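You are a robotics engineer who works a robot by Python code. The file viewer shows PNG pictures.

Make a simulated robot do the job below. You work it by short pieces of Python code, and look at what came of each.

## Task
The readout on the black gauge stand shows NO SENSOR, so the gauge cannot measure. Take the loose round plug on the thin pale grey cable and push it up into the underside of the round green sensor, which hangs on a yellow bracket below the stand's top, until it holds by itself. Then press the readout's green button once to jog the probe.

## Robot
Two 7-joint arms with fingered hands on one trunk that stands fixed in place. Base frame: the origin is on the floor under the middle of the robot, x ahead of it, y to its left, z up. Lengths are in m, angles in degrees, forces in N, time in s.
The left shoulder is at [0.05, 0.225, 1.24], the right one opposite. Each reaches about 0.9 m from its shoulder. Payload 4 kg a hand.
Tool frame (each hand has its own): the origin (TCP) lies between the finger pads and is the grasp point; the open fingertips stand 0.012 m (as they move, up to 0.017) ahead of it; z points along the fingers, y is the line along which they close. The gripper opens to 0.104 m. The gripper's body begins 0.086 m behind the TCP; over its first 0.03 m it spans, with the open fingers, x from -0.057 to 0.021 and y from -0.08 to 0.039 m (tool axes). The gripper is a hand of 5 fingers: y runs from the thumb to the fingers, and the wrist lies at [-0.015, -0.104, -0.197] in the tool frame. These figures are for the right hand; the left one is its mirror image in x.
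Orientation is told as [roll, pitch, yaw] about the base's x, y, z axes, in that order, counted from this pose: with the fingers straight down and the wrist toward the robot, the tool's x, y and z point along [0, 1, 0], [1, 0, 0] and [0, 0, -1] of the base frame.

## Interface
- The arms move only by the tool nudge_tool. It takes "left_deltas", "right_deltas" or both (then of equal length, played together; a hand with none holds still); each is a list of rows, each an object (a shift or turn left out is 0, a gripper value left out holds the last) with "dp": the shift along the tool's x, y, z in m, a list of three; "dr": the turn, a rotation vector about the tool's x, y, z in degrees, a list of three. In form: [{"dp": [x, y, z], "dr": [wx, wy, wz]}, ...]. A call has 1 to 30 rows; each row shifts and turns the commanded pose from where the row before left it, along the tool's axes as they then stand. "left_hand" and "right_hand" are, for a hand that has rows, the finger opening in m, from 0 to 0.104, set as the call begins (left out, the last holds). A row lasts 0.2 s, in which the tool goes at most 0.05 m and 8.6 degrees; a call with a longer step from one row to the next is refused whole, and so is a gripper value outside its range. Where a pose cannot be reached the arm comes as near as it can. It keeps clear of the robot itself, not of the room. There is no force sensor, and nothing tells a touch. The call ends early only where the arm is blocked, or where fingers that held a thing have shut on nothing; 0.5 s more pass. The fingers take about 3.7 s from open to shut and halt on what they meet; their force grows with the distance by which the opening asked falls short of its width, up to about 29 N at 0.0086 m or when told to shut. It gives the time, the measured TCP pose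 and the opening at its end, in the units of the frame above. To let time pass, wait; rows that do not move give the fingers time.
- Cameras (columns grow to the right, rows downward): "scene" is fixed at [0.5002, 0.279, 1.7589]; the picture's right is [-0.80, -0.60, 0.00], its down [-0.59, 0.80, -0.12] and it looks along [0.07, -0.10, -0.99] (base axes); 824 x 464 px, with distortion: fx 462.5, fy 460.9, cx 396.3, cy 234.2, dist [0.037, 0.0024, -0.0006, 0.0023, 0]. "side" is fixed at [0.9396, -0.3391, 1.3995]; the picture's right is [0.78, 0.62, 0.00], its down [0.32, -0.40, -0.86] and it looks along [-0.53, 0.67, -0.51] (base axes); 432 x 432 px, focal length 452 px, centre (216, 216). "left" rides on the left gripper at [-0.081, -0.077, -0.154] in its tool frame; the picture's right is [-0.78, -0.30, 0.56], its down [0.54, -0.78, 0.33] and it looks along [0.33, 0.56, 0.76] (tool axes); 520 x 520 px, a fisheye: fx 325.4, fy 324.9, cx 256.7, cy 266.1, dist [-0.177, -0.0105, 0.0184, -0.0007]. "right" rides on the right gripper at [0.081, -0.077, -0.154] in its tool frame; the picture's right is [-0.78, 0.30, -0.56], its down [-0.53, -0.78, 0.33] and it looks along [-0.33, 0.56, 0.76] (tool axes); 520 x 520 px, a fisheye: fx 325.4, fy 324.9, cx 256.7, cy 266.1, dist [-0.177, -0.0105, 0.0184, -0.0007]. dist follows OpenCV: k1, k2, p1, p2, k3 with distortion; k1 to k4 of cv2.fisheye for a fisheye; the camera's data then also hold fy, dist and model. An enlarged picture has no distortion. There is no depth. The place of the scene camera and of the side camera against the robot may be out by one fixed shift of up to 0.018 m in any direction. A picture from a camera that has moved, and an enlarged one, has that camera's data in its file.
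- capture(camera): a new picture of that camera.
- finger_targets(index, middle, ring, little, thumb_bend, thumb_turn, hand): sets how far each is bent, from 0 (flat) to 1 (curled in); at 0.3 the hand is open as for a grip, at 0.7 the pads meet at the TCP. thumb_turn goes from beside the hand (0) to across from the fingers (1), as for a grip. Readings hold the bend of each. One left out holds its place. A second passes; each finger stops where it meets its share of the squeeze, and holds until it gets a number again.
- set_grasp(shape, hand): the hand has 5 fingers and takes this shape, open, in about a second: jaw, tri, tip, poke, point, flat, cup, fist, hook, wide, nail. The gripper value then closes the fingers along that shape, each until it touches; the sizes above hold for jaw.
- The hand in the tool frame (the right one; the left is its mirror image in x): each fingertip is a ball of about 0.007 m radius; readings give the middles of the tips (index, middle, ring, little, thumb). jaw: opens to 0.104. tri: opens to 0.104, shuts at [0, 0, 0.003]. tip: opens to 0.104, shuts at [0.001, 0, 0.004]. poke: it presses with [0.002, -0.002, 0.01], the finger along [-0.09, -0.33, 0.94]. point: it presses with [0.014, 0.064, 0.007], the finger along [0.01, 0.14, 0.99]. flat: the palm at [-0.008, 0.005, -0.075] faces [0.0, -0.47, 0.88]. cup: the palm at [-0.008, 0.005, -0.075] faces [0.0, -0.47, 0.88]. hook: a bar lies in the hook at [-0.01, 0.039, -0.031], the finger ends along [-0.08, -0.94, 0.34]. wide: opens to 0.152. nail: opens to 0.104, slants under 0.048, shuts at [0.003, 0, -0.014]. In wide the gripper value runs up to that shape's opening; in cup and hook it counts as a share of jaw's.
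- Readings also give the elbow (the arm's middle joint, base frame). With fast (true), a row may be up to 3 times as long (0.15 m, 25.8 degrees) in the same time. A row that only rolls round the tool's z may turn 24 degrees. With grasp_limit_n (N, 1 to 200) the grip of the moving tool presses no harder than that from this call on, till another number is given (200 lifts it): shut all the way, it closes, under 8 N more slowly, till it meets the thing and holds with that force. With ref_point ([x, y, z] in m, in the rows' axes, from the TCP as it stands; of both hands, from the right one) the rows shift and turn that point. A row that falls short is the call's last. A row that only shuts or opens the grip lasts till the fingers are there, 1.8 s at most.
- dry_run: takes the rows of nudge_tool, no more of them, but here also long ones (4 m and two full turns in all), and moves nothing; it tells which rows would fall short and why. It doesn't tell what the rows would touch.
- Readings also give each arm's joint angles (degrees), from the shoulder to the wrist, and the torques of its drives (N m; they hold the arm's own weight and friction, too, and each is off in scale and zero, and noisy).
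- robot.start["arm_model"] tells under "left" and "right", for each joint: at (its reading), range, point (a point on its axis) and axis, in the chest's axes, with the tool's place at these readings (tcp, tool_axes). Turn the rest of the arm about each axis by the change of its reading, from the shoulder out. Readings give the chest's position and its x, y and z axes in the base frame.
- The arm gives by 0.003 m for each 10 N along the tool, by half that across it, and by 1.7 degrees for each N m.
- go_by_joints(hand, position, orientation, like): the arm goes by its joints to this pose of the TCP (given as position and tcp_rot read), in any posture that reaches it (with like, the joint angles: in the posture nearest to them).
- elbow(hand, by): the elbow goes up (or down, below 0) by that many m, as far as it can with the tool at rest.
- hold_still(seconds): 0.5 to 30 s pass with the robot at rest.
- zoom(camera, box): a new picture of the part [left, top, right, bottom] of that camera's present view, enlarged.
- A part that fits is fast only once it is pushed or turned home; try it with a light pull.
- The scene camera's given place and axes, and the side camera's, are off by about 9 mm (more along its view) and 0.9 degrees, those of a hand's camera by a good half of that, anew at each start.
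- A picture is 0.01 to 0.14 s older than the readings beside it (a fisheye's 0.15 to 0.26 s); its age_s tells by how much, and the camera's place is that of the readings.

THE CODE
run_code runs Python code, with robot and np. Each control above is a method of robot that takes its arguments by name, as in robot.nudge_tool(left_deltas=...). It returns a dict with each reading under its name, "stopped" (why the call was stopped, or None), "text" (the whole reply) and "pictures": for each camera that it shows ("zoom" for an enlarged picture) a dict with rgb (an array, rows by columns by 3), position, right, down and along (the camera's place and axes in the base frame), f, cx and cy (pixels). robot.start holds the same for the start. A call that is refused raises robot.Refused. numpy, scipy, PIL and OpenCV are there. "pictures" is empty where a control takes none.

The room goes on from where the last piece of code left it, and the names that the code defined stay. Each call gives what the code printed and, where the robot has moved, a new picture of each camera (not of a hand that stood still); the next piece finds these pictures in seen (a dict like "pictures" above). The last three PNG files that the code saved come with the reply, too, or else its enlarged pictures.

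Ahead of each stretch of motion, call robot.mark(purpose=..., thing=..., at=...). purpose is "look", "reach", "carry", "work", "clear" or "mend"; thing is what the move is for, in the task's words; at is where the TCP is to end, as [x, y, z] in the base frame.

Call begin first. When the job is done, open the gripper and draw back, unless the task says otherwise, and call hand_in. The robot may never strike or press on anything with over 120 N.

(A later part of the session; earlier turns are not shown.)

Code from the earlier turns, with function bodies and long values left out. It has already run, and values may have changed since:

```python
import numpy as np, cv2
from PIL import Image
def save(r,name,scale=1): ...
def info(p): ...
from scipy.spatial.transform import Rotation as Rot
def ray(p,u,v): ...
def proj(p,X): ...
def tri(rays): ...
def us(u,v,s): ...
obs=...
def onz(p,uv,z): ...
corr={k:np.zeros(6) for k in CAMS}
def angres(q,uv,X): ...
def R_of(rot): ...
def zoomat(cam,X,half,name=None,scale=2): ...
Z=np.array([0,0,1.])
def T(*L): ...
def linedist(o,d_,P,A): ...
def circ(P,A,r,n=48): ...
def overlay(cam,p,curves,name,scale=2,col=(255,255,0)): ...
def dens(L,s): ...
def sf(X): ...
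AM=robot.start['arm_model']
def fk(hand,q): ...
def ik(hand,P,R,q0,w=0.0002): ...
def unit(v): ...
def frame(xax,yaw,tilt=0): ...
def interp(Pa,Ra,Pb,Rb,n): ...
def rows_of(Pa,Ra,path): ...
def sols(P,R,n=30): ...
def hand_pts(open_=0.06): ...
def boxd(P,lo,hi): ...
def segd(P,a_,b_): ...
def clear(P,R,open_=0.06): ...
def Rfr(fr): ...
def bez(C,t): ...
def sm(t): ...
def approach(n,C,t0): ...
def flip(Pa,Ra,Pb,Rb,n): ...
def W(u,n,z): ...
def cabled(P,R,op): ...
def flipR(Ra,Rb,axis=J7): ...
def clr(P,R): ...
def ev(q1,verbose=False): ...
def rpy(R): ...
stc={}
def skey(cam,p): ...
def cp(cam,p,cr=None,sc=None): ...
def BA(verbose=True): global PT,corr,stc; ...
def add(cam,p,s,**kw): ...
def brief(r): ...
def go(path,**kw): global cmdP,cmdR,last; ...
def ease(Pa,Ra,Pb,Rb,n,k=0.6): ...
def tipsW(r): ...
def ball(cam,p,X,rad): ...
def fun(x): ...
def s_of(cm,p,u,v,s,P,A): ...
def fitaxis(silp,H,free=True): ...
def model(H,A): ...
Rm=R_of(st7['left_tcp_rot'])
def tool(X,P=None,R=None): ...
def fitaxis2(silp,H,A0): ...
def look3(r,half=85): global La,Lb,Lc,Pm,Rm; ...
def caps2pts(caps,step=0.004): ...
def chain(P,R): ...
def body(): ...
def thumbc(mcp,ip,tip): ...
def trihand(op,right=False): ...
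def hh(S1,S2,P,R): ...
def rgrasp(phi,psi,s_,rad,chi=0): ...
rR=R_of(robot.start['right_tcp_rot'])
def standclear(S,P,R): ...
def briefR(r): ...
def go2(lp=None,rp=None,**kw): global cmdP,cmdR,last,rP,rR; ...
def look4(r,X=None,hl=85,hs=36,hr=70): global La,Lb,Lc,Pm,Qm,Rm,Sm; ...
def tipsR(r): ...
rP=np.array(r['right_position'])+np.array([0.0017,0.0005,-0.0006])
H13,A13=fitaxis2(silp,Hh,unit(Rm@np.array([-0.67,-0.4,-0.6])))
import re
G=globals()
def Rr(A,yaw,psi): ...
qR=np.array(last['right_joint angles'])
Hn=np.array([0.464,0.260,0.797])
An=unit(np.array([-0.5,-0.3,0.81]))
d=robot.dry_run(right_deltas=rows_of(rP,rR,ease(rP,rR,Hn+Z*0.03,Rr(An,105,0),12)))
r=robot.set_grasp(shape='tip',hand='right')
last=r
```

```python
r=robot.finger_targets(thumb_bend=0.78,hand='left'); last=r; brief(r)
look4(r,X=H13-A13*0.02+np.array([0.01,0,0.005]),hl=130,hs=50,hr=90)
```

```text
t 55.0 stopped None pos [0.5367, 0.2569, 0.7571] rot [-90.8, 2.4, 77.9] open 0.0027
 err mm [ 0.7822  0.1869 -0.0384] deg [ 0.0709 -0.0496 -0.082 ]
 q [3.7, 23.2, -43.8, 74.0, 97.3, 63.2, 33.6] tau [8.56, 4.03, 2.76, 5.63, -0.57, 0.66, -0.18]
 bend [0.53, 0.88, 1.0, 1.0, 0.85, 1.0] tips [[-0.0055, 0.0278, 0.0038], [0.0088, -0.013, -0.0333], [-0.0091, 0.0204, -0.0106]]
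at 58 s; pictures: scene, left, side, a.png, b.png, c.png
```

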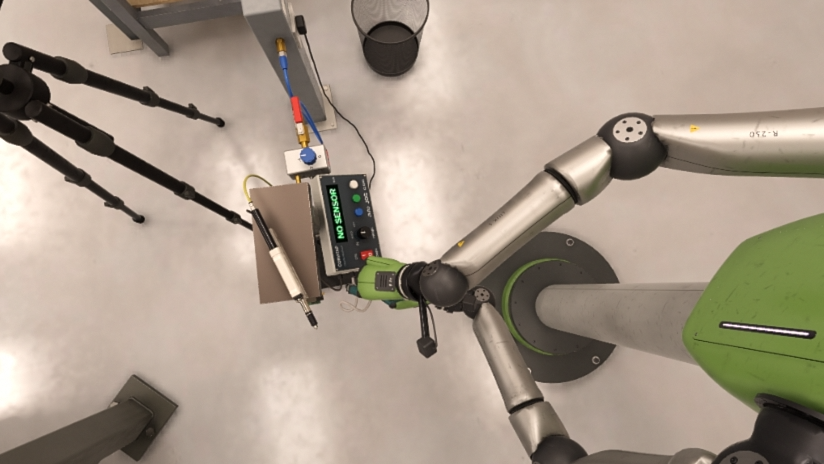

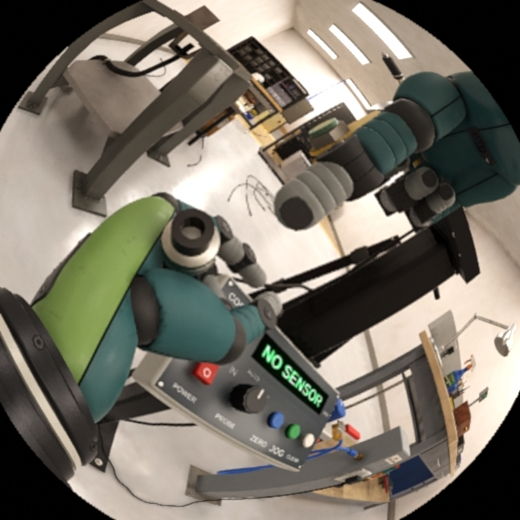

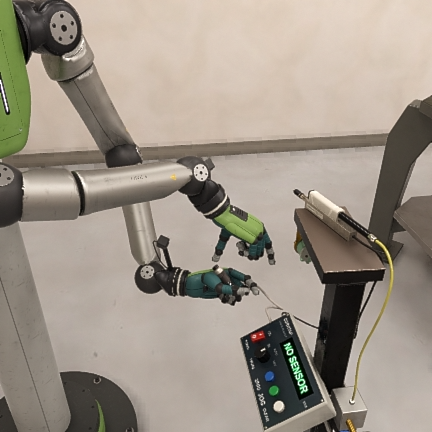

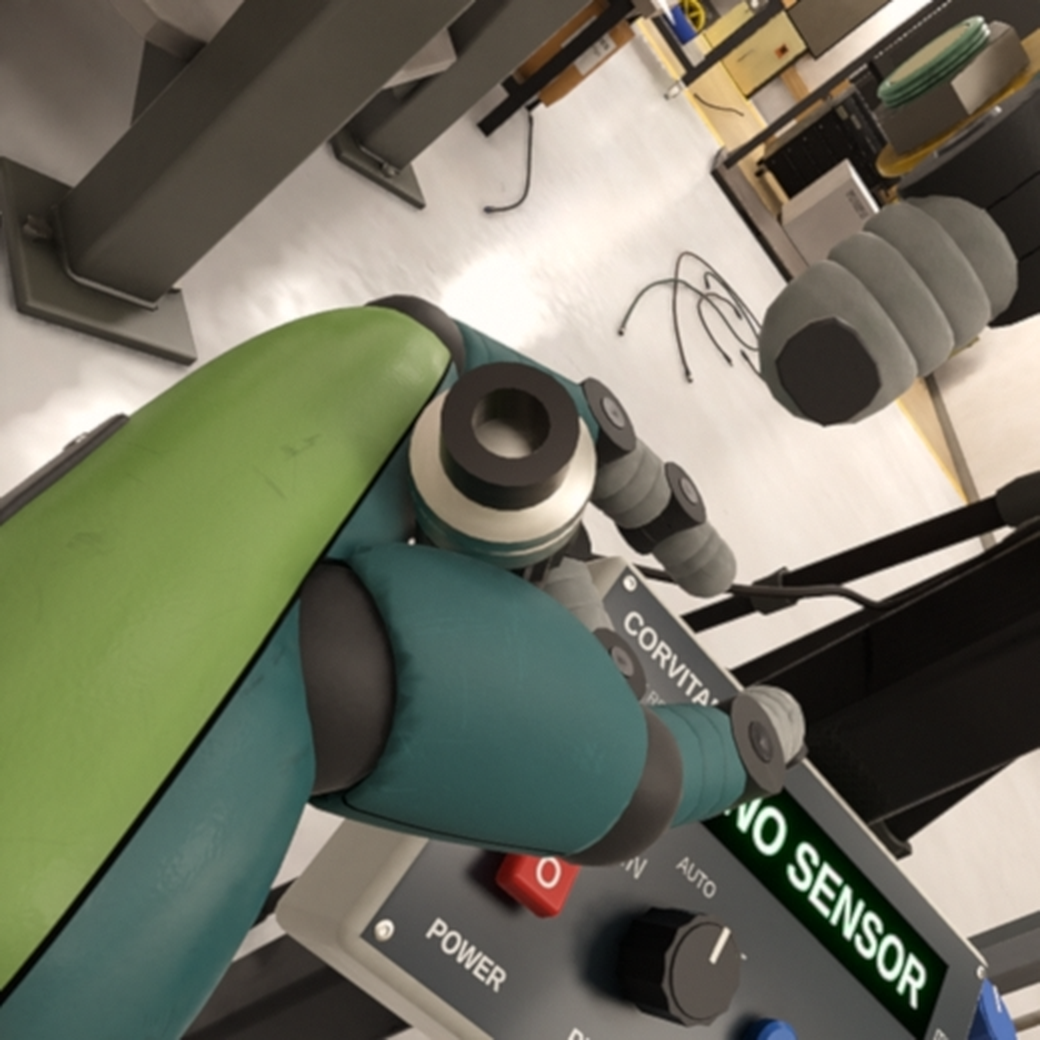

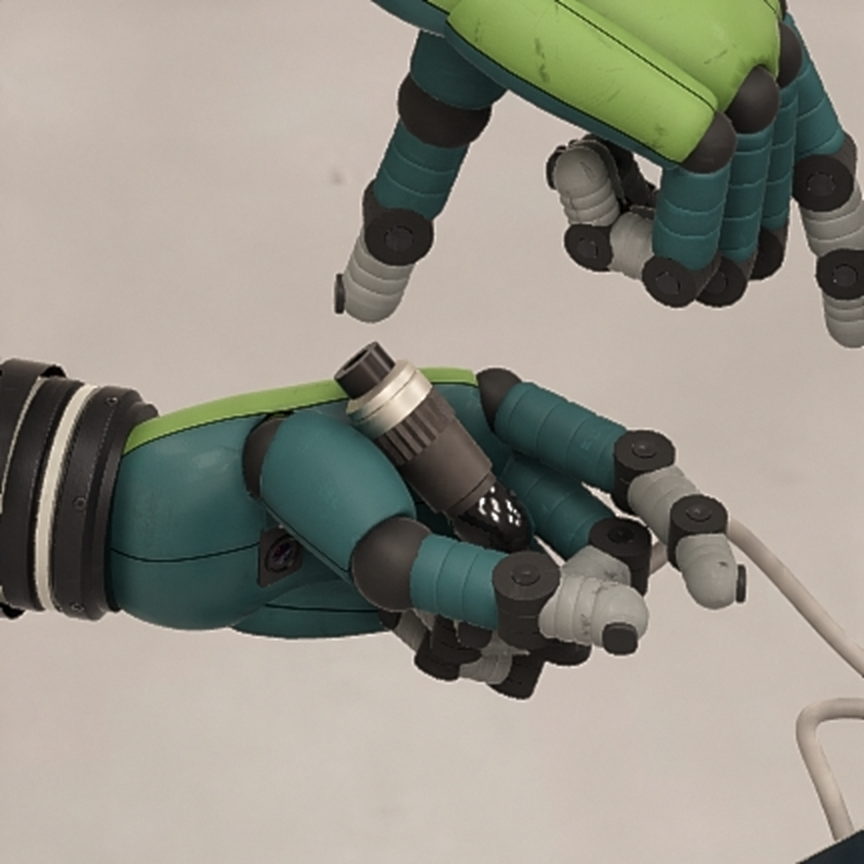

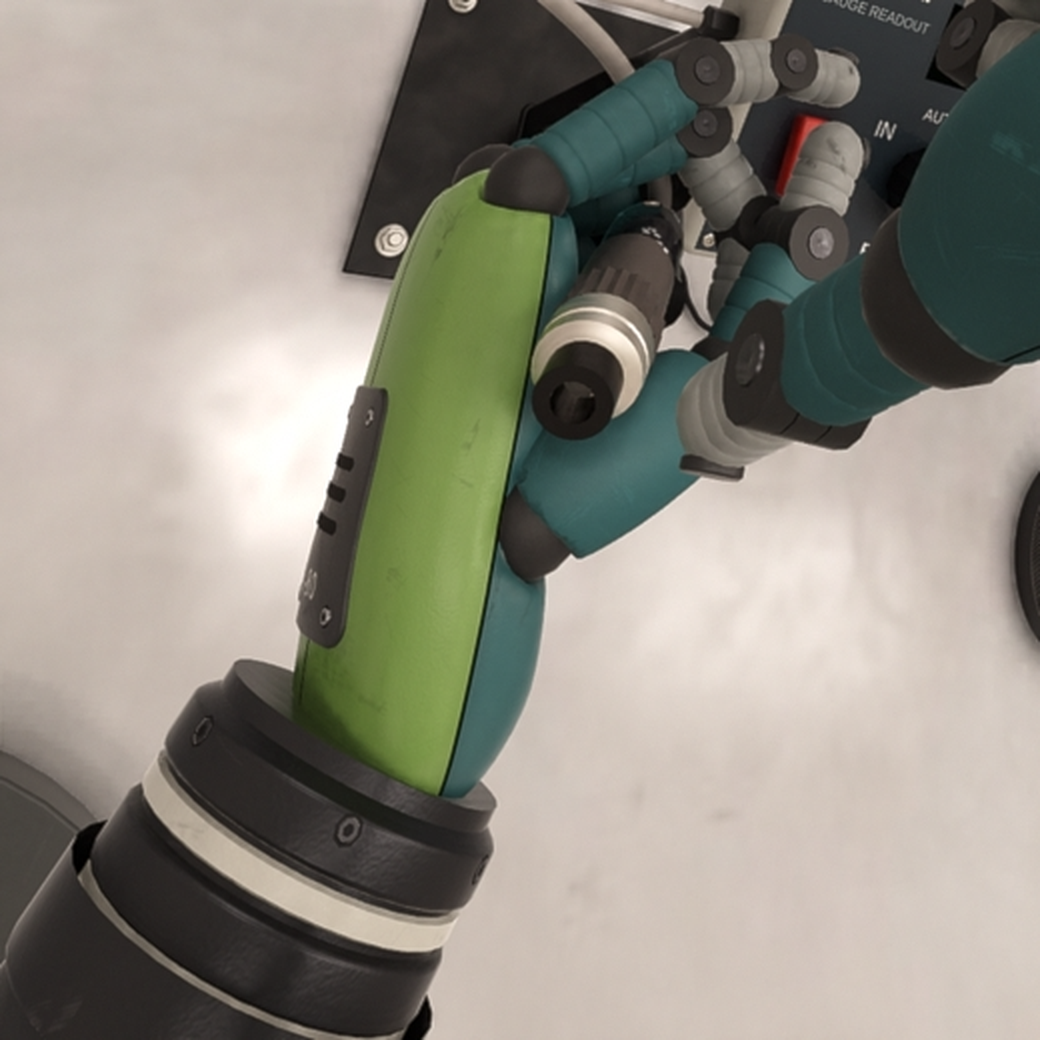

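```python
print(T(('left',La,511,420,2),('side',Lb,358,360,2),('right',Lc,574,402,2)))
H,e=T(('side',Lb,358,360,2),('right',Lc,574,402,2)); print(H,e,tool(H))
for nm,a,b,c in [('idxPIP',(612,410),(644,445),(707,68)),('idxDIP',(688,491),(699,510),(797,60)),('thIP',(763,741),(523,570),(821,242)),('midPIP',None,(619,535),(705,127))]:
    X,e=T(('side',Lb,*b,2),('right',Lc,*c,2)); print(nm,tool(X),e)
    if a: print('  left',(proj(cp('left',La),X)+.5)*2-.5,a)
print((proj(cp('left',La),H)+.5)*2-.5)
print(corr,stc)
print({k:np.round((proj(cp('left',La),v)+.5)*2-.5) for k,v in PT.items()})
```

```text
(array([0.4471, 0.2698, 0.7892]), array([0.0017, 0.0003, 0.0016]))
[0.4481 0.2687 0.79  ] [0.0002 0.0002] [-0.0338 -0.0084 -0.0887]
idxPIP [-0.0173  0.0404 -0.0343] [0.0004 0.0004]
  left [628.0358 418.3827] (612, 410)
idxDIP [-0.0148  0.0354 -0.0091] [0.0003 0.0003]
  left [702.2606 497.4556] (688, 491)
thIP [-0.0115 -0.0087 -0.0202] [0.0031 0.0031]
  left [723.7078 683.0464] (763, 741)
midPIP [ 0.0026  0.0286 -0.0296] [0.0001 0.0001]
[537.9491 436.9156]
{'scene': array([-0.0063,  0.0052,  0.0089,  0.0158,  0.0094,  0.0252]), 'side': array([-0.0097, -0.0002,  0.0005, -0.004 ,  0.0009,  0.0069]), 'left': array([ 0.0042, -0.0032, -0.0136, -0.0011,  0.0054,  0.0019]), 'right': array([-0.0105,  0.0055, -0.0066,  0.0015, -0.0027,  0.0008])} {('left', np.float64(0.2962), np.float64(0.2021), np.float64(0.9848)): array([ 0.0017,  0.0012, -0.0018,  0.0006,  0.0001, -0.0003]), ('left', np.float64(0.3693), np.float64(0.1666), np.float64(0.6557)): array([-0.0006,  0.0018, -0.0018, -0.0001,  0.0005,  0.0011]), ('left', np.float64(0.3807), np.float64(0.2334), np.float64(0.8533)): array([ 0.0022, -0.0013, -0.0005,  0.0007,  0.0008, -0.0002]), ('left', np.float64(0.4238), np.float64(0.2123), np.float64(0.6438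)): array([-0.0014, -0.0063,  0.0036, -0.0006, -0.0006, -0.002 ]), ('left', np.float64(0.4239), np.float64(0.3321), np.float64(1.3753)): array([-0.0032,  0.0004, -0.0005, -0.0002, -0.    ,  0.0001]), ('left', np.float64(0.4347), np.float64(0.3032), np.float64(0.8533)): array([ 0.0015,  0.0019,  0.0004, -0.0003, -0.0005,  0.0008]), ('right', np.float64(0.3746), np.float64(0.3017), np.float64(0.9899)): array([ 0.    , -0.0003,  0.0007, -0.0003,  0.0001,  0.0004]), ('right', np.float64(0.5456), np.float64(0.053), np.float64(1.3368)): array([-0.0009,  0.0008, -0.0013,  0.0004, -0.0002, -0.0003])}
{'S1': array([634., 588.]), 'S2': array([389., 936.]), 'O': array([552., 877.]), 'C1': array([1360., -155.]), 'bolt': array([-434., 1322.]), 'C2': array([1638.,  563.]), 'S3': array([982., 975.]), 'S4': array([ 877., 1314.]), 'D1': array([949., 969.]), 'D2': array([ 924., 1047.]), 'zero': array([ 948., 1097.]), 'green': array([ 840., 1115.]), 'blue': array([ 779., 1059.]), 'white': array([ 896., 1165.]), 'pin': array([913., 257.]), 'dot': array([1004.,  236.]), 'face': array([935.,  60.]), 'boss': array([963., 244.]), 'h5': array([859., 318.]), 'h9': array([770., 392.]), 'ip9': array([912., 566.]), 'pip9': array([696., 357.]), 'dip9': array([705., 577.])}
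at 58 s; pictures: none, as the robot has not moved
```

```python
X0=np.array([0.452,0.27,0.785])
La2=zoomat('left',X0,60,'a.png'); Lb2=zoomat('side',X0+np.array([0.02,0,0]),36,'b.png'); Lc2=zoomat('right',np.array([0.50,0.29,0.80]),110,'c.png')
```

```text
at 62 s; pictures: a.png, b.png, c.png
```

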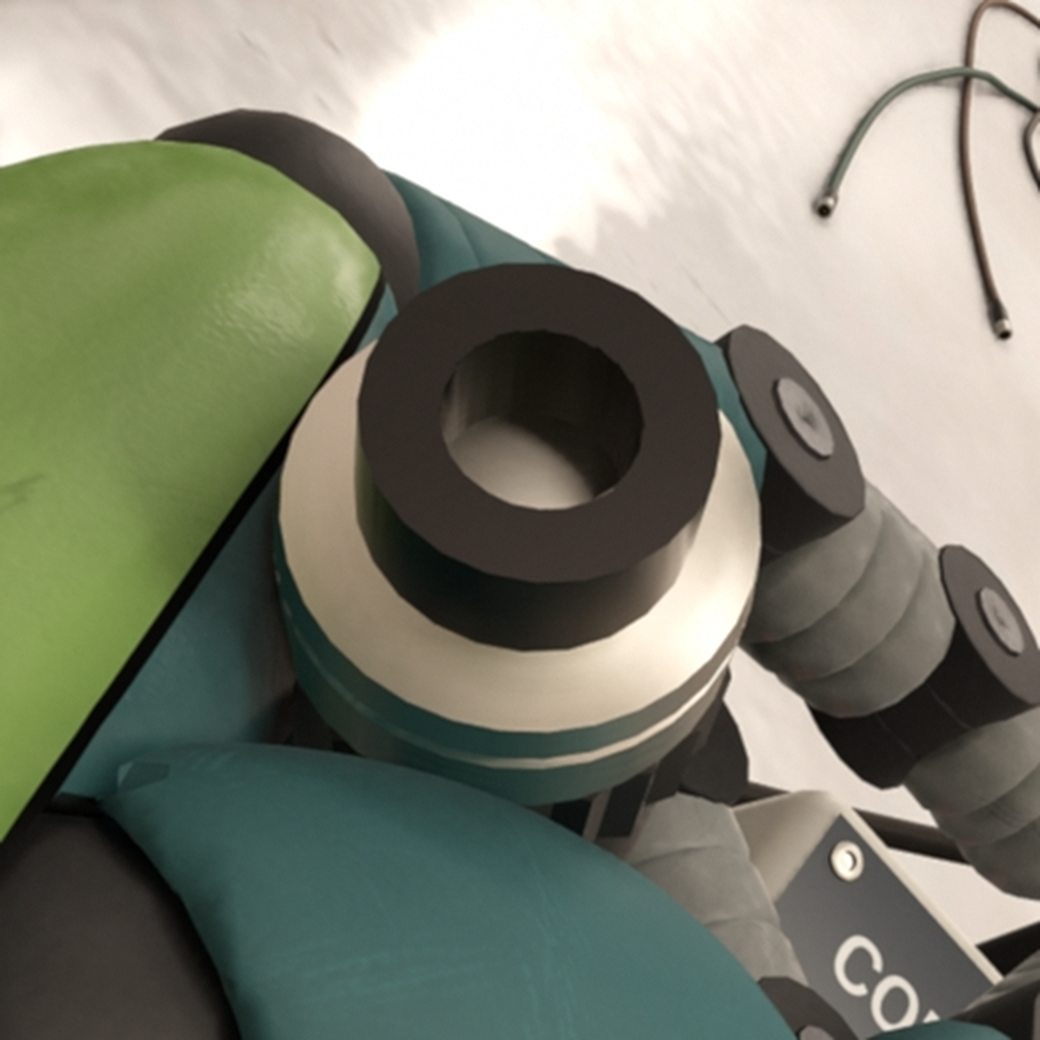

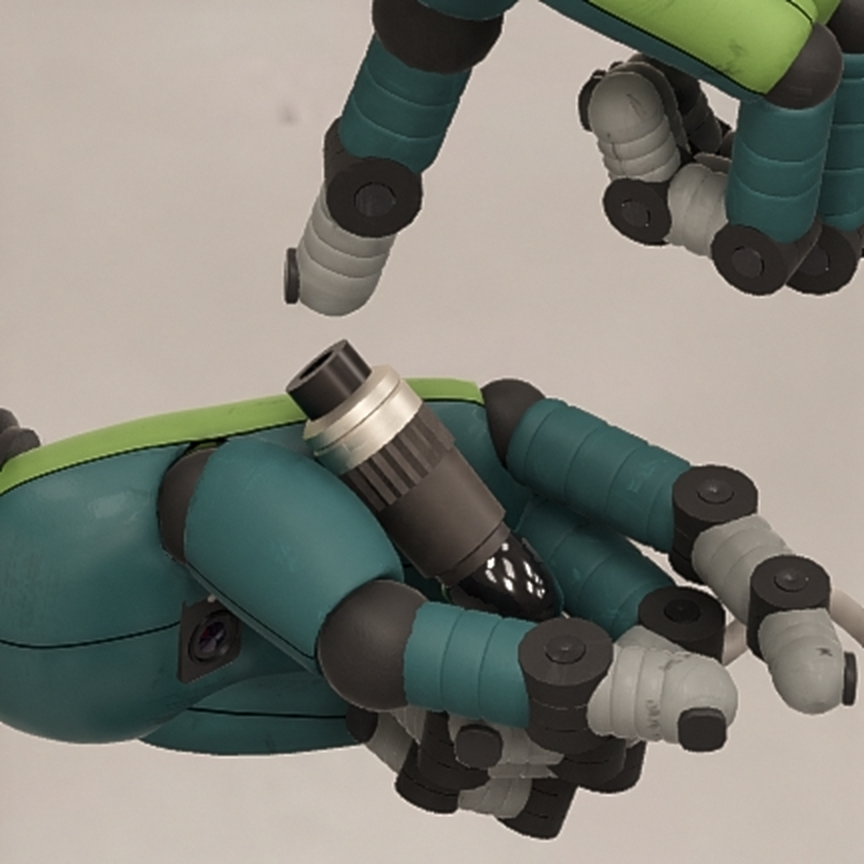

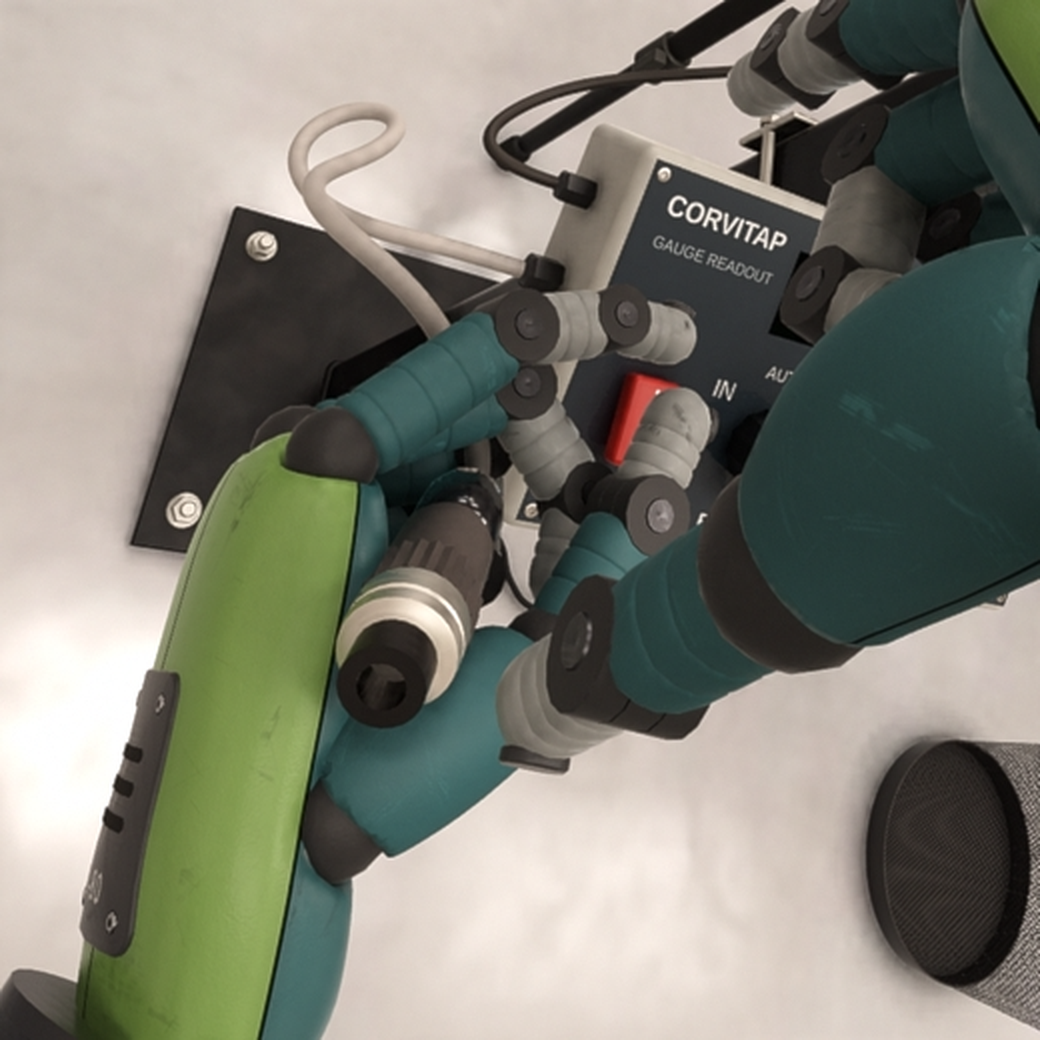

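```python
p0=robot.capture(camera='side')['pictures']['side']; u,v=proj(cp('side',p0),np.array([0.50,0.28,0.76])); bx=[int(u-50),int(v-50),int(u+50),int(v+50)]
ims=[robot.zoom(camera='side',box=bx) for i in range(4)]
print(ims[0].keys(),[i.get('time') for i in ims])
ims=[i['pictures']['zoom']['rgb'] for i in ims]
Image.fromarray(np.vstack([np.hstack(ims[:2]),np.hstack(ims[2:])])).resize((1300,1300)).save('a.png')
D=np.std(np.array(ims,float),0).mean(2); Image.fromarray(np.uint8(np.clip(D*6,0,255))).save('b.png')
```

```text
dict_keys(['stopped', 'text', '4.32 times; it has an f, cx and cy of its own', 'pictures']) [None, None, None, None]
at 66 s; pictures: a.png, b.png
```

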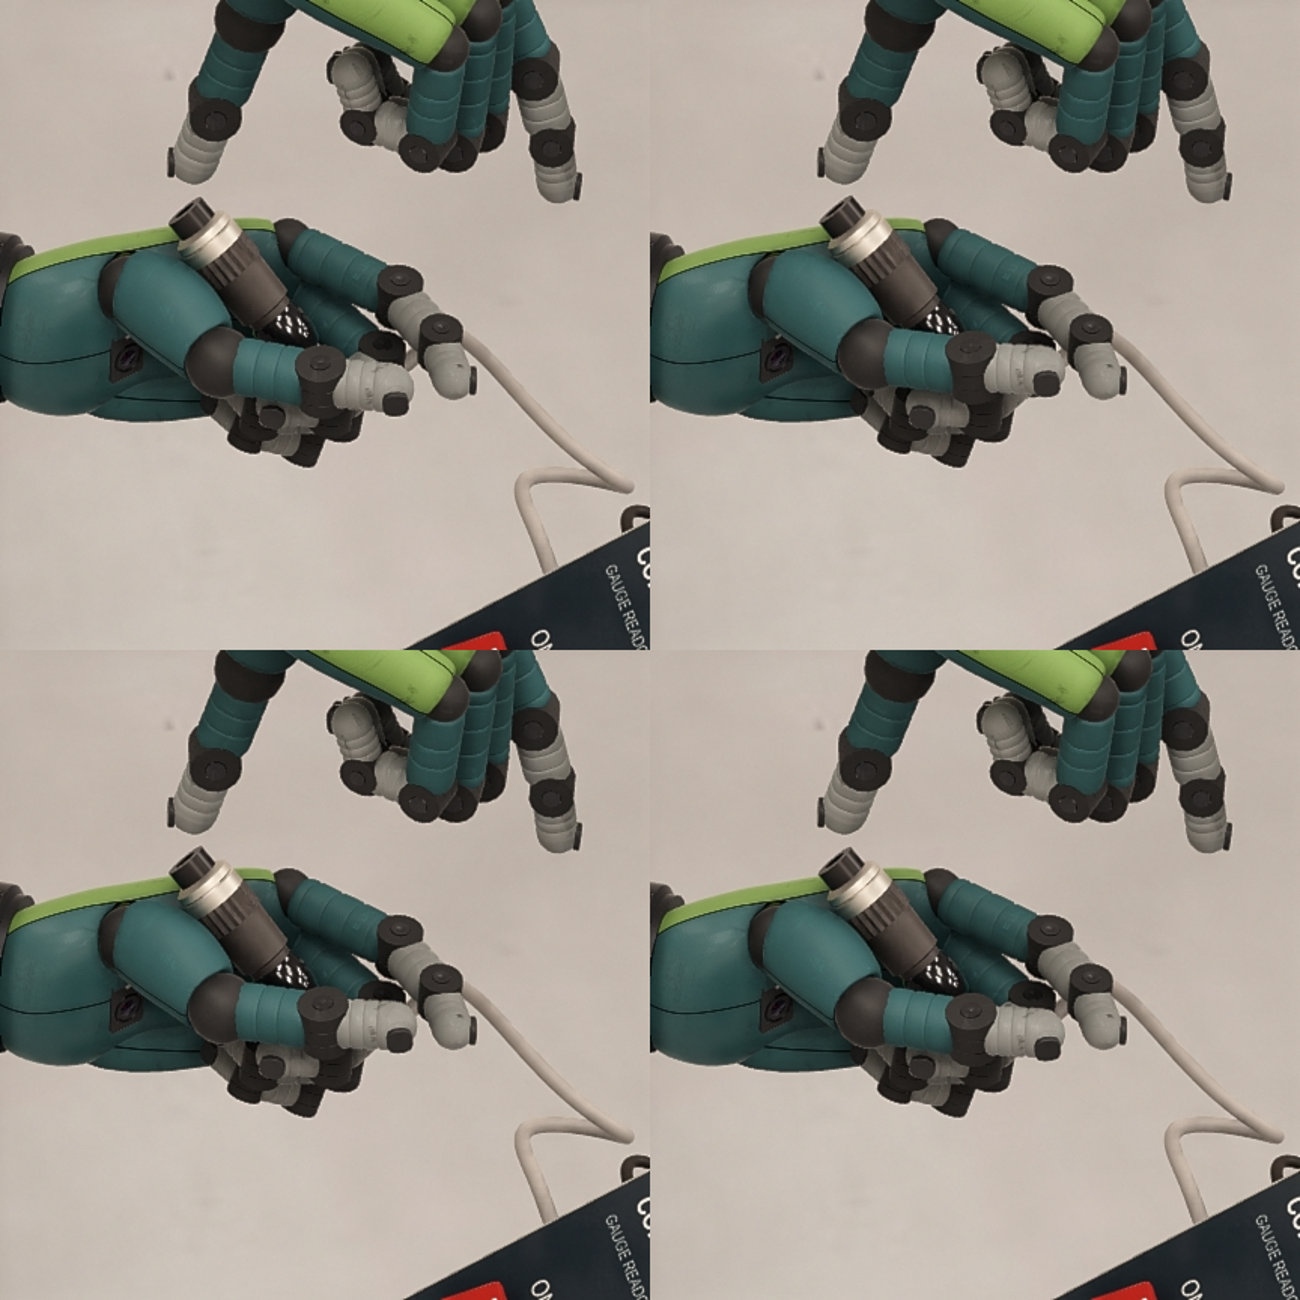

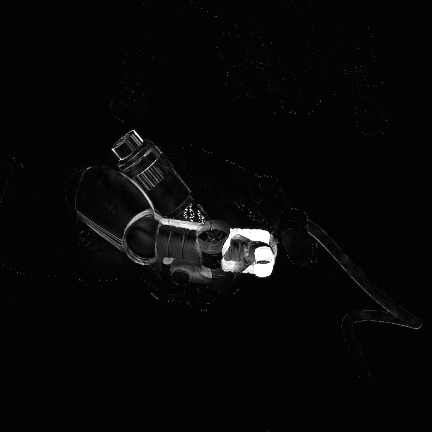

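```python
r=robot.finger_targets(index=0.36,thumb_bend=1.0,thumb_turn=0.85,hand='left'); last=r; brief(r)
def zq(cam,p0,X,half,name=None,scale=2):
    u,v=proj(cp(cam,p0),X); H,W_=p0['rgb'].shape[:2]
    l=int(np.clip(round(u-half),0,W_-2*half)); t=int(np.clip(round(v-half),0,H-2*half))
    p=robot.zoom(camera=cam,box=[l,t,l+2*half,t+2*half])['pictures']['zoom']
    if name: save(p,name,scale)
    return p
look4(r,X=np.array([0.48,0.275,0.78]),hl=110,hs=45,hr=90)
```

```text
t 68.8 stopped None pos [0.5367, 0.2569, 0.7571] rot [-90.8, 2.4, 77.9] open 0.0335
 err mm [ 0.7822  0.1869 -0.0384] deg [ 0.0709 -0.0496 -0.082 ]
 q [3.7, 23.2, -43.8, 74.0, 97.3, 63.2, 33.6] tau [8.33, 4.07, 2.36, 5.41, -0.61, 0.58, -0.25]
 bend [0.34, 0.88, 1.0, 1.0, 1.0, 0.85] tips [[-0.0047, 0.0552, 0.0031], [0.0095, -0.0133, -0.0348], [-0.0175, 0.0356, -0.04]]
at 72 s; pictures: scene, left, side, a.png, b.png, c.png
```

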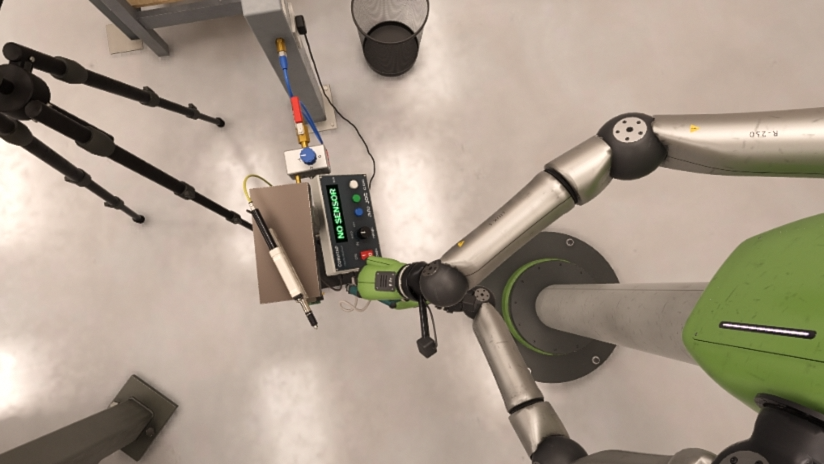

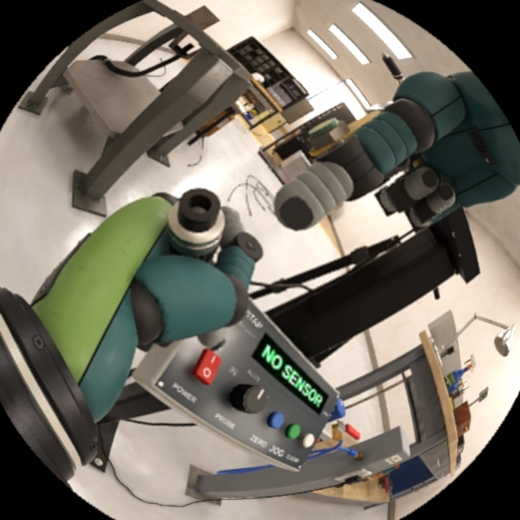

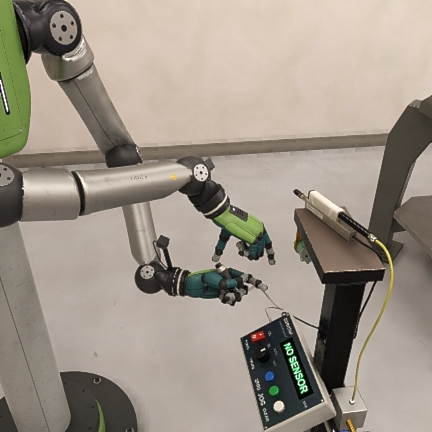

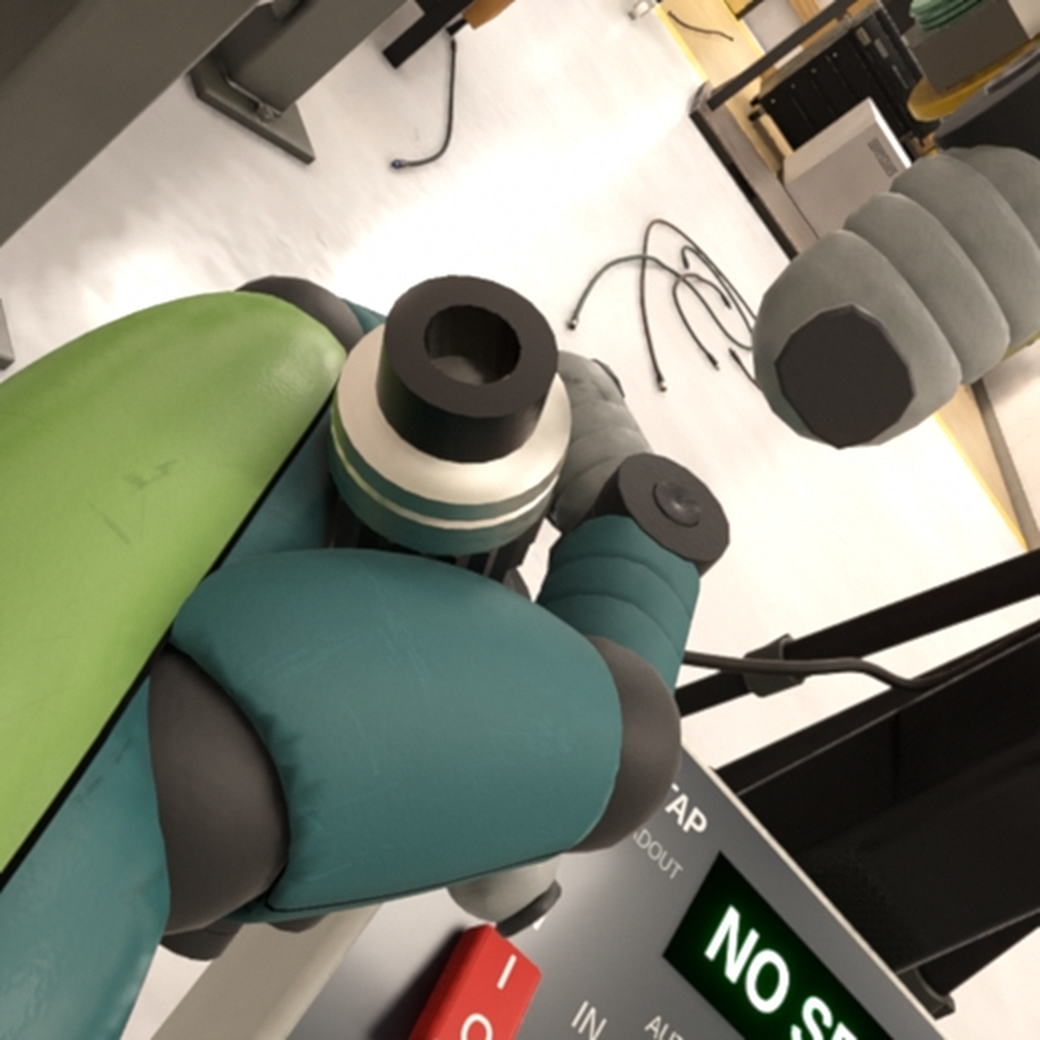

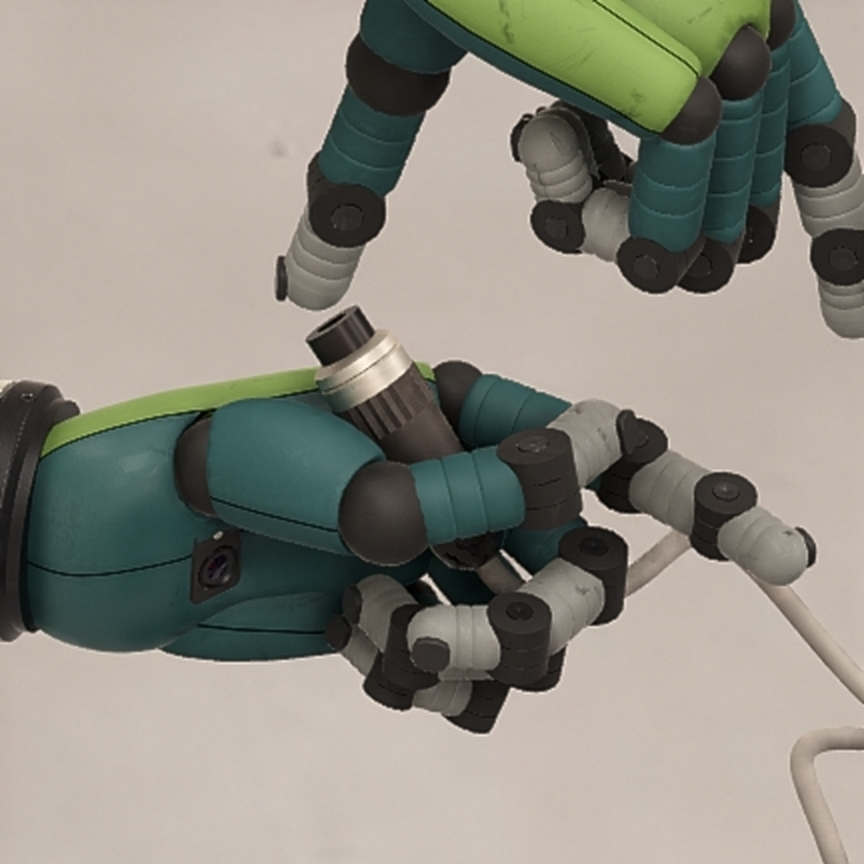

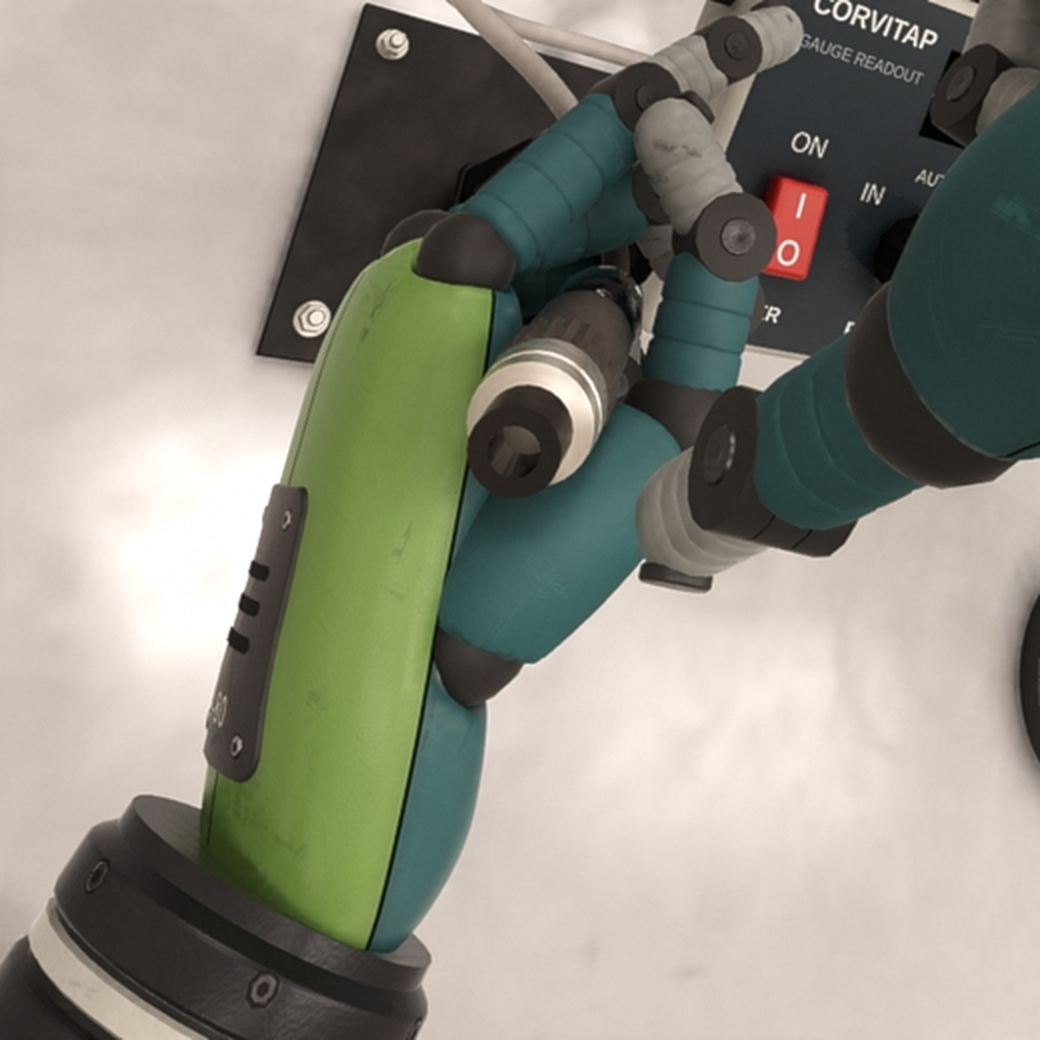

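```python
st14=last
add('left',La,2,h14=(471,346),ip14=(677,501)); add('side',Lb,2,h14=(333,323),ip14=(536,444),dip14=(727,490)); add('right',Lc,2,h14=(514,452),ip14=(738,235),dip14=(737,45),O=(788,252))
add('left',La2,2,S1=(847,860),pip13=(806,416),dip13=(1002,621)); add('side',Lb2,2,pip13=(714,489),dip13=(791,578)); add('right',Lc2,2,S1=(664,174),S2=(532,511),pip13=(529,324),dip13=(627,313))
L14=(La,Lb,Lc)
BA()
```

```text
scene [-0.3871  0.2889  0.431 ] [0.016  0.0095 0.0258]
side [-0.5281 -0.0901 -0.0127] [-0.0029  0.0014  0.008 ]
left [ 0.1679 -0.1917 -0.7929] [-0.0009  0.0058  0.0016]
right [-0.6052  0.2452 -0.4079] [ 0.0008 -0.0026  0.0014]
[0.2962 0.2021 0.9848] [ 0.1139  0.0492 -0.0975] [ 0.0006  0.0001 -0.0001]
[0.3685 0.2188 0.8392] [-0.248   0.2667  0.0086] [ 0.0002  0.0008 -0.0025]
[0.3685 0.2188 0.8393] [ 0.0094 -0.0178  0.0404] [0.0007 0.0005 0.0004]
[0.3693 0.1666 0.6557] [-0.0201  0.1149 -0.095 ] [-0.0001  0.0004  0.0013]
[0.3807 0.2334 0.8533] [ 0.1985 -0.1654 -0.0575] [ 0.0003 -0.0001  0.0001]
[0.4238 0.2123 0.6438] [-0.0665 -0.3572  0.2226] [-0.0007 -0.0006 -0.0018]
[0.4239 0.3321 1.3753] [-0.1658 -0.0208 -0.0577] [-0.0002  0.      0.0003]
[0.4347 0.3032 0.8533] [0.1805 0.0414 0.013 ] [-0.0009 -0.0011  0.0011]
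[0.3746 0.3017 0.9899] [0.0328 0.0204 0.0369] [-0.0001  0.0002 -0.0001]
[0.3986 0.3193 0.9782] [-0.074  -0.0614  0.0218] [-0.0004  0.0001  0.0006]
[0.5456 0.053  1.3368] [-0.0073  0.0625 -0.0971] [ 0.0006 -0.0004 -0.0003]
[0.2452 0.047  0.0121 0.1435 0.1392 0.004 ] 117.50348709594122
S1 [0.6091 0.3167 0.7095]
S2 [0.5425 0.2457 0.6533]
O [0.5731 0.246  0.6785]
C1 [0.5776 0.3604 0.9407]
bolt [0.5773 0.2631 0.025 ]
C2 [0.7145 0.216  0.9407]
S3 [0.7643 0.1719 0.709 ]
S4 [0.6979 0.1008 0.6529]
D1 [0.7458 0.1795 0.7043]
D2 [0.7284 0.161  0.6901]
zero [0.8111 0.1281 0.6579]
green [0.6765 0.159  0.6767]
blue [0.6524 0.1817 0.6769]
white [0.7007 0.1365 0.6766]
pin [0.6188 0.3635 0.8243]
dot [0.6188 0.353  0.8474]
face [0.5882 0.3898 0.8544]
boss [0.6077 0.3516 0.8374]
h5 [0.6021 0.3471 0.8055]
h9 [0.4752 0.2734 0.8078]
pip9 [0.5217 0.3141 0.7856]
dip9 [0.526  0.2761 0.7677]
h14 [0.4494 0.2771 0.7936]
ip14 [0.5042 0.2817 0.7847]
dip14 [0.5358 0.3115 0.7678]
pip13 [0.5105 0.3048 0.771 ]
dip13 [0.5343 0.2948 0.769 ]
res ('green', 'left', array([0.2962, 0.2021, 0.9848])) [-0.2863  2.7328 -0.4602]
res ('blue', 'left', array([0.2962, 0.2021, 0.9848])) [-0.3218  2.4956 -0.5547]
res ('ip14', 'right', array([0.3986, 0.3193, 0.9782])) [-3.4445 -0.5935 -0.154 ]
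at 72 s; pictures: none, as the robot has not moved
```

```python
for p in (La,La2,seen['left'],Lb,seen['side'],Lc,Lc2): print(np.round(p['position'],4),np.round(p['right'],3),np.round(p['along'],3),p['f'],p['cx'],p['cy'])
print([ (n,len(v)) for n,v in obs.items()])
```

```text
[0.3685 0.2188 0.8392] [ 0.48  -0.371  0.795] [ 0.861  0.371 -0.348] 634.4 341.8 293.4
[0.3685 0.2188 0.8393] [ 0.48  -0.371  0.794] [ 0.861  0.371 -0.348] 1253.6 522.8 362.4
[0.3685 0.2188 0.8393] [ 0.48  -0.371  0.795] [ 0.861  0.371 -0.348] 325.4 256.7 266.1
[ 0.9396 -0.3391  1.3995] [0.784 0.621 0.   ] [-0.532  0.672 -0.515] 2167.0 158.4 -67.2
[ 0.9396 -0.3391  1.3995] [0.784 0.621 0.   ] [-0.532  0.672 -0.515] 451.5 216.0 216.0
[0.3986 0.3193 0.9782] [ 0.668 -0.494  0.556] [ 0.647  0.018 -0.762] 566.2 420.1 -36.9
[0.3986 0.3193 0.9782] [ 0.668 -0.494  0.556] [ 0.647  0.018 -0.762] 545.5 346.5 66.0
[('S1', 11), ('S2', 9), ('O', 9), ('C1', 5), ('bolt', 3), ('C2', 4), ('S3', 6), ('S4', 6), ('D1', 6), ('D2', 6), ('zero', 4), ('green', 6), ('blue', 7), ('white', 6), ('pin', 5), ('dot', 2), ('face', 3), ('boss', 3), ('h5', 3), ('h9', 3), ('pip9', 3), ('dip9', 2), ('h14', 3), ('ip14', 3), ('dip14', 2), ('pip13', 3), ('dip13', 3)]
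at 72 s; pictures: none, as the robot has not moved
```

```python
obs.pop('ip14')
La['position']=La2['position']
BA()
H=PT['h14']
sil=[('side',Lb,314,353,2,'n'),('side',Lb,368,317,2,'n'),('side',Lb,322,393,2,'c'),('side',Lb,407,353,2,'c'),('side',Lb,386,450,2,'b'),('side',Lb,450,428,2,'b'),
('left',La,379,372,2,'n'),('left',La,553,388,2,'n'),('left',La,331,432,2,'c'),('left',La,568,450,2,'c'),
('right',Lc,487,368,2,'c'),('right',Lc,603,432,2,'c'),('right',Lc,546,305,2,'b'),('right',Lc,630,358,2,'b')]
H14,A14=fitaxis2(sil,H,unit(np.array([-0.63,0,0.77]))); print(H14,A14,tool(H14),Rm.T@A14,tool(H14-A14*0.065))
for cm,p,nm in (('left',La,'a.png'),('side',Lb,'b.png'),('right',Lc,'c.png')):
    overlay(cm,p,model(H14,A14)+[ball(x,0.007,cp(cm,p)) if False else np.array([x]) for x in tipsR(last)],nm)
```

```text
scene [-0.3749  0.2993  0.471 ] [0.0159 0.0094 0.0256]
side [-0.5091 -0.0589 -0.0047] [-0.0036  0.0017  0.0073]
left [ 0.1919 -0.1844 -0.7869] [-0.001   0.0055  0.0019]
right [-0.6245  0.2661 -0.3777] [ 0.001  -0.0025  0.0011]
[0.2962 0.2021 0.9848] [ 0.1149  0.0708 -0.1098] [ 0.0005  0.0001 -0.0002]
[0.3685 0.2188 0.8393] [-0.0749  0.1317  0.046 ] [ 0.0004  0.0007 -0.0002]
[0.3693 0.1666 0.6557] [-0.0276  0.1057 -0.0954] [-0.0002  0.0005  0.0012]
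[0.3807 0.2334 0.8533] [ 0.1213 -0.1536 -0.0647] [ 0.0005  0.0002 -0.0001]
[0.4238 0.2123 0.6438] [-0.0756 -0.3707  0.2161] [-0.0007 -0.0006 -0.0019]
[0.4239 0.3321 1.3753] [-0.167   0.0056 -0.0364] [-0.0001  0.      0.0001]
[0.4347 0.3032 0.8533] [0.1267 0.0601 0.0169] [-0.0005 -0.0008  0.0008]
[0.3746 0.3017 0.9899] [0.0347 0.0269 0.047 ] [-0.0001  0.0002 -0.    ]
[0.3986 0.3193 0.9782] [-0.0676 -0.0705  0.0161] [-0.0004  0.0001  0.0004]
[0.5456 0.053  1.3368] [-0.0162  0.0665 -0.0993] [ 0.0006 -0.0003 -0.0003]
[0.2452 0.0474 0.0112 0.1435 0.1395 0.0032] 97.75719505087703
S1 [0.6093 0.3164 0.7096]
S2 [0.5426 0.2454 0.6534]
O [0.5733 0.2457 0.6786]
C1 [0.5777 0.3602 0.9409]
bolt [0.5775 0.2627 0.0253]
C2 [0.7147 0.2157 0.9408]
S3 [0.7644 0.1714 0.709 ]
S4 [0.698  0.1004 0.653 ]
D1 [0.7459 0.1791 0.7044]
D2 [0.7285 0.1606 0.6901]
zero [0.8112 0.1276 0.6579]
green [0.6766 0.1586 0.6767]
blue [0.6525 0.1814 0.6769]
white [0.7008 0.1361 0.6767]
pin [0.619  0.3632 0.8244]
dot [0.619  0.3527 0.8476]
face [0.5884 0.3895 0.8545]
boss [0.608  0.3513 0.8375]
h5 [0.6023 0.3468 0.8056]
h9 [0.4752 0.2732 0.8079]
pip9 [0.5218 0.3139 0.7856]
dip9 [0.5261 0.2758 0.7678]
h14 [0.4492 0.277  0.7942]
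dip14 [0.536  0.3112 0.768 ]
pip13 [0.5105 0.3046 0.771 ]
dip13 [0.5344 0.2946 0.769 ]
res ('green', 'left', array([0.2962, 0.2021, 0.9848])) [-0.2766  2.7424 -0.4727]
res ('blue', 'left', array([0.2962, 0.2021, 0.9848])) [-0.3271  2.4925 -0.548 ]
[-0.01  0.27  0.03 -0.21 -3.99 -0.36 -0.07  0.22  0.02 -0.14  0.44  0.2  -0.16 -0.1  -0.15 -0.2 ]
[0.4493 0.2771 0.7943] [-0.67   -0.0319  0.7416] [-0.0385 -0.0001 -0.0892] [-0.7428 -0.2025 -0.6382] [ 0.0098  0.0131 -0.0477]
at 72 s; pictures: a.png, b.png, c.png
```

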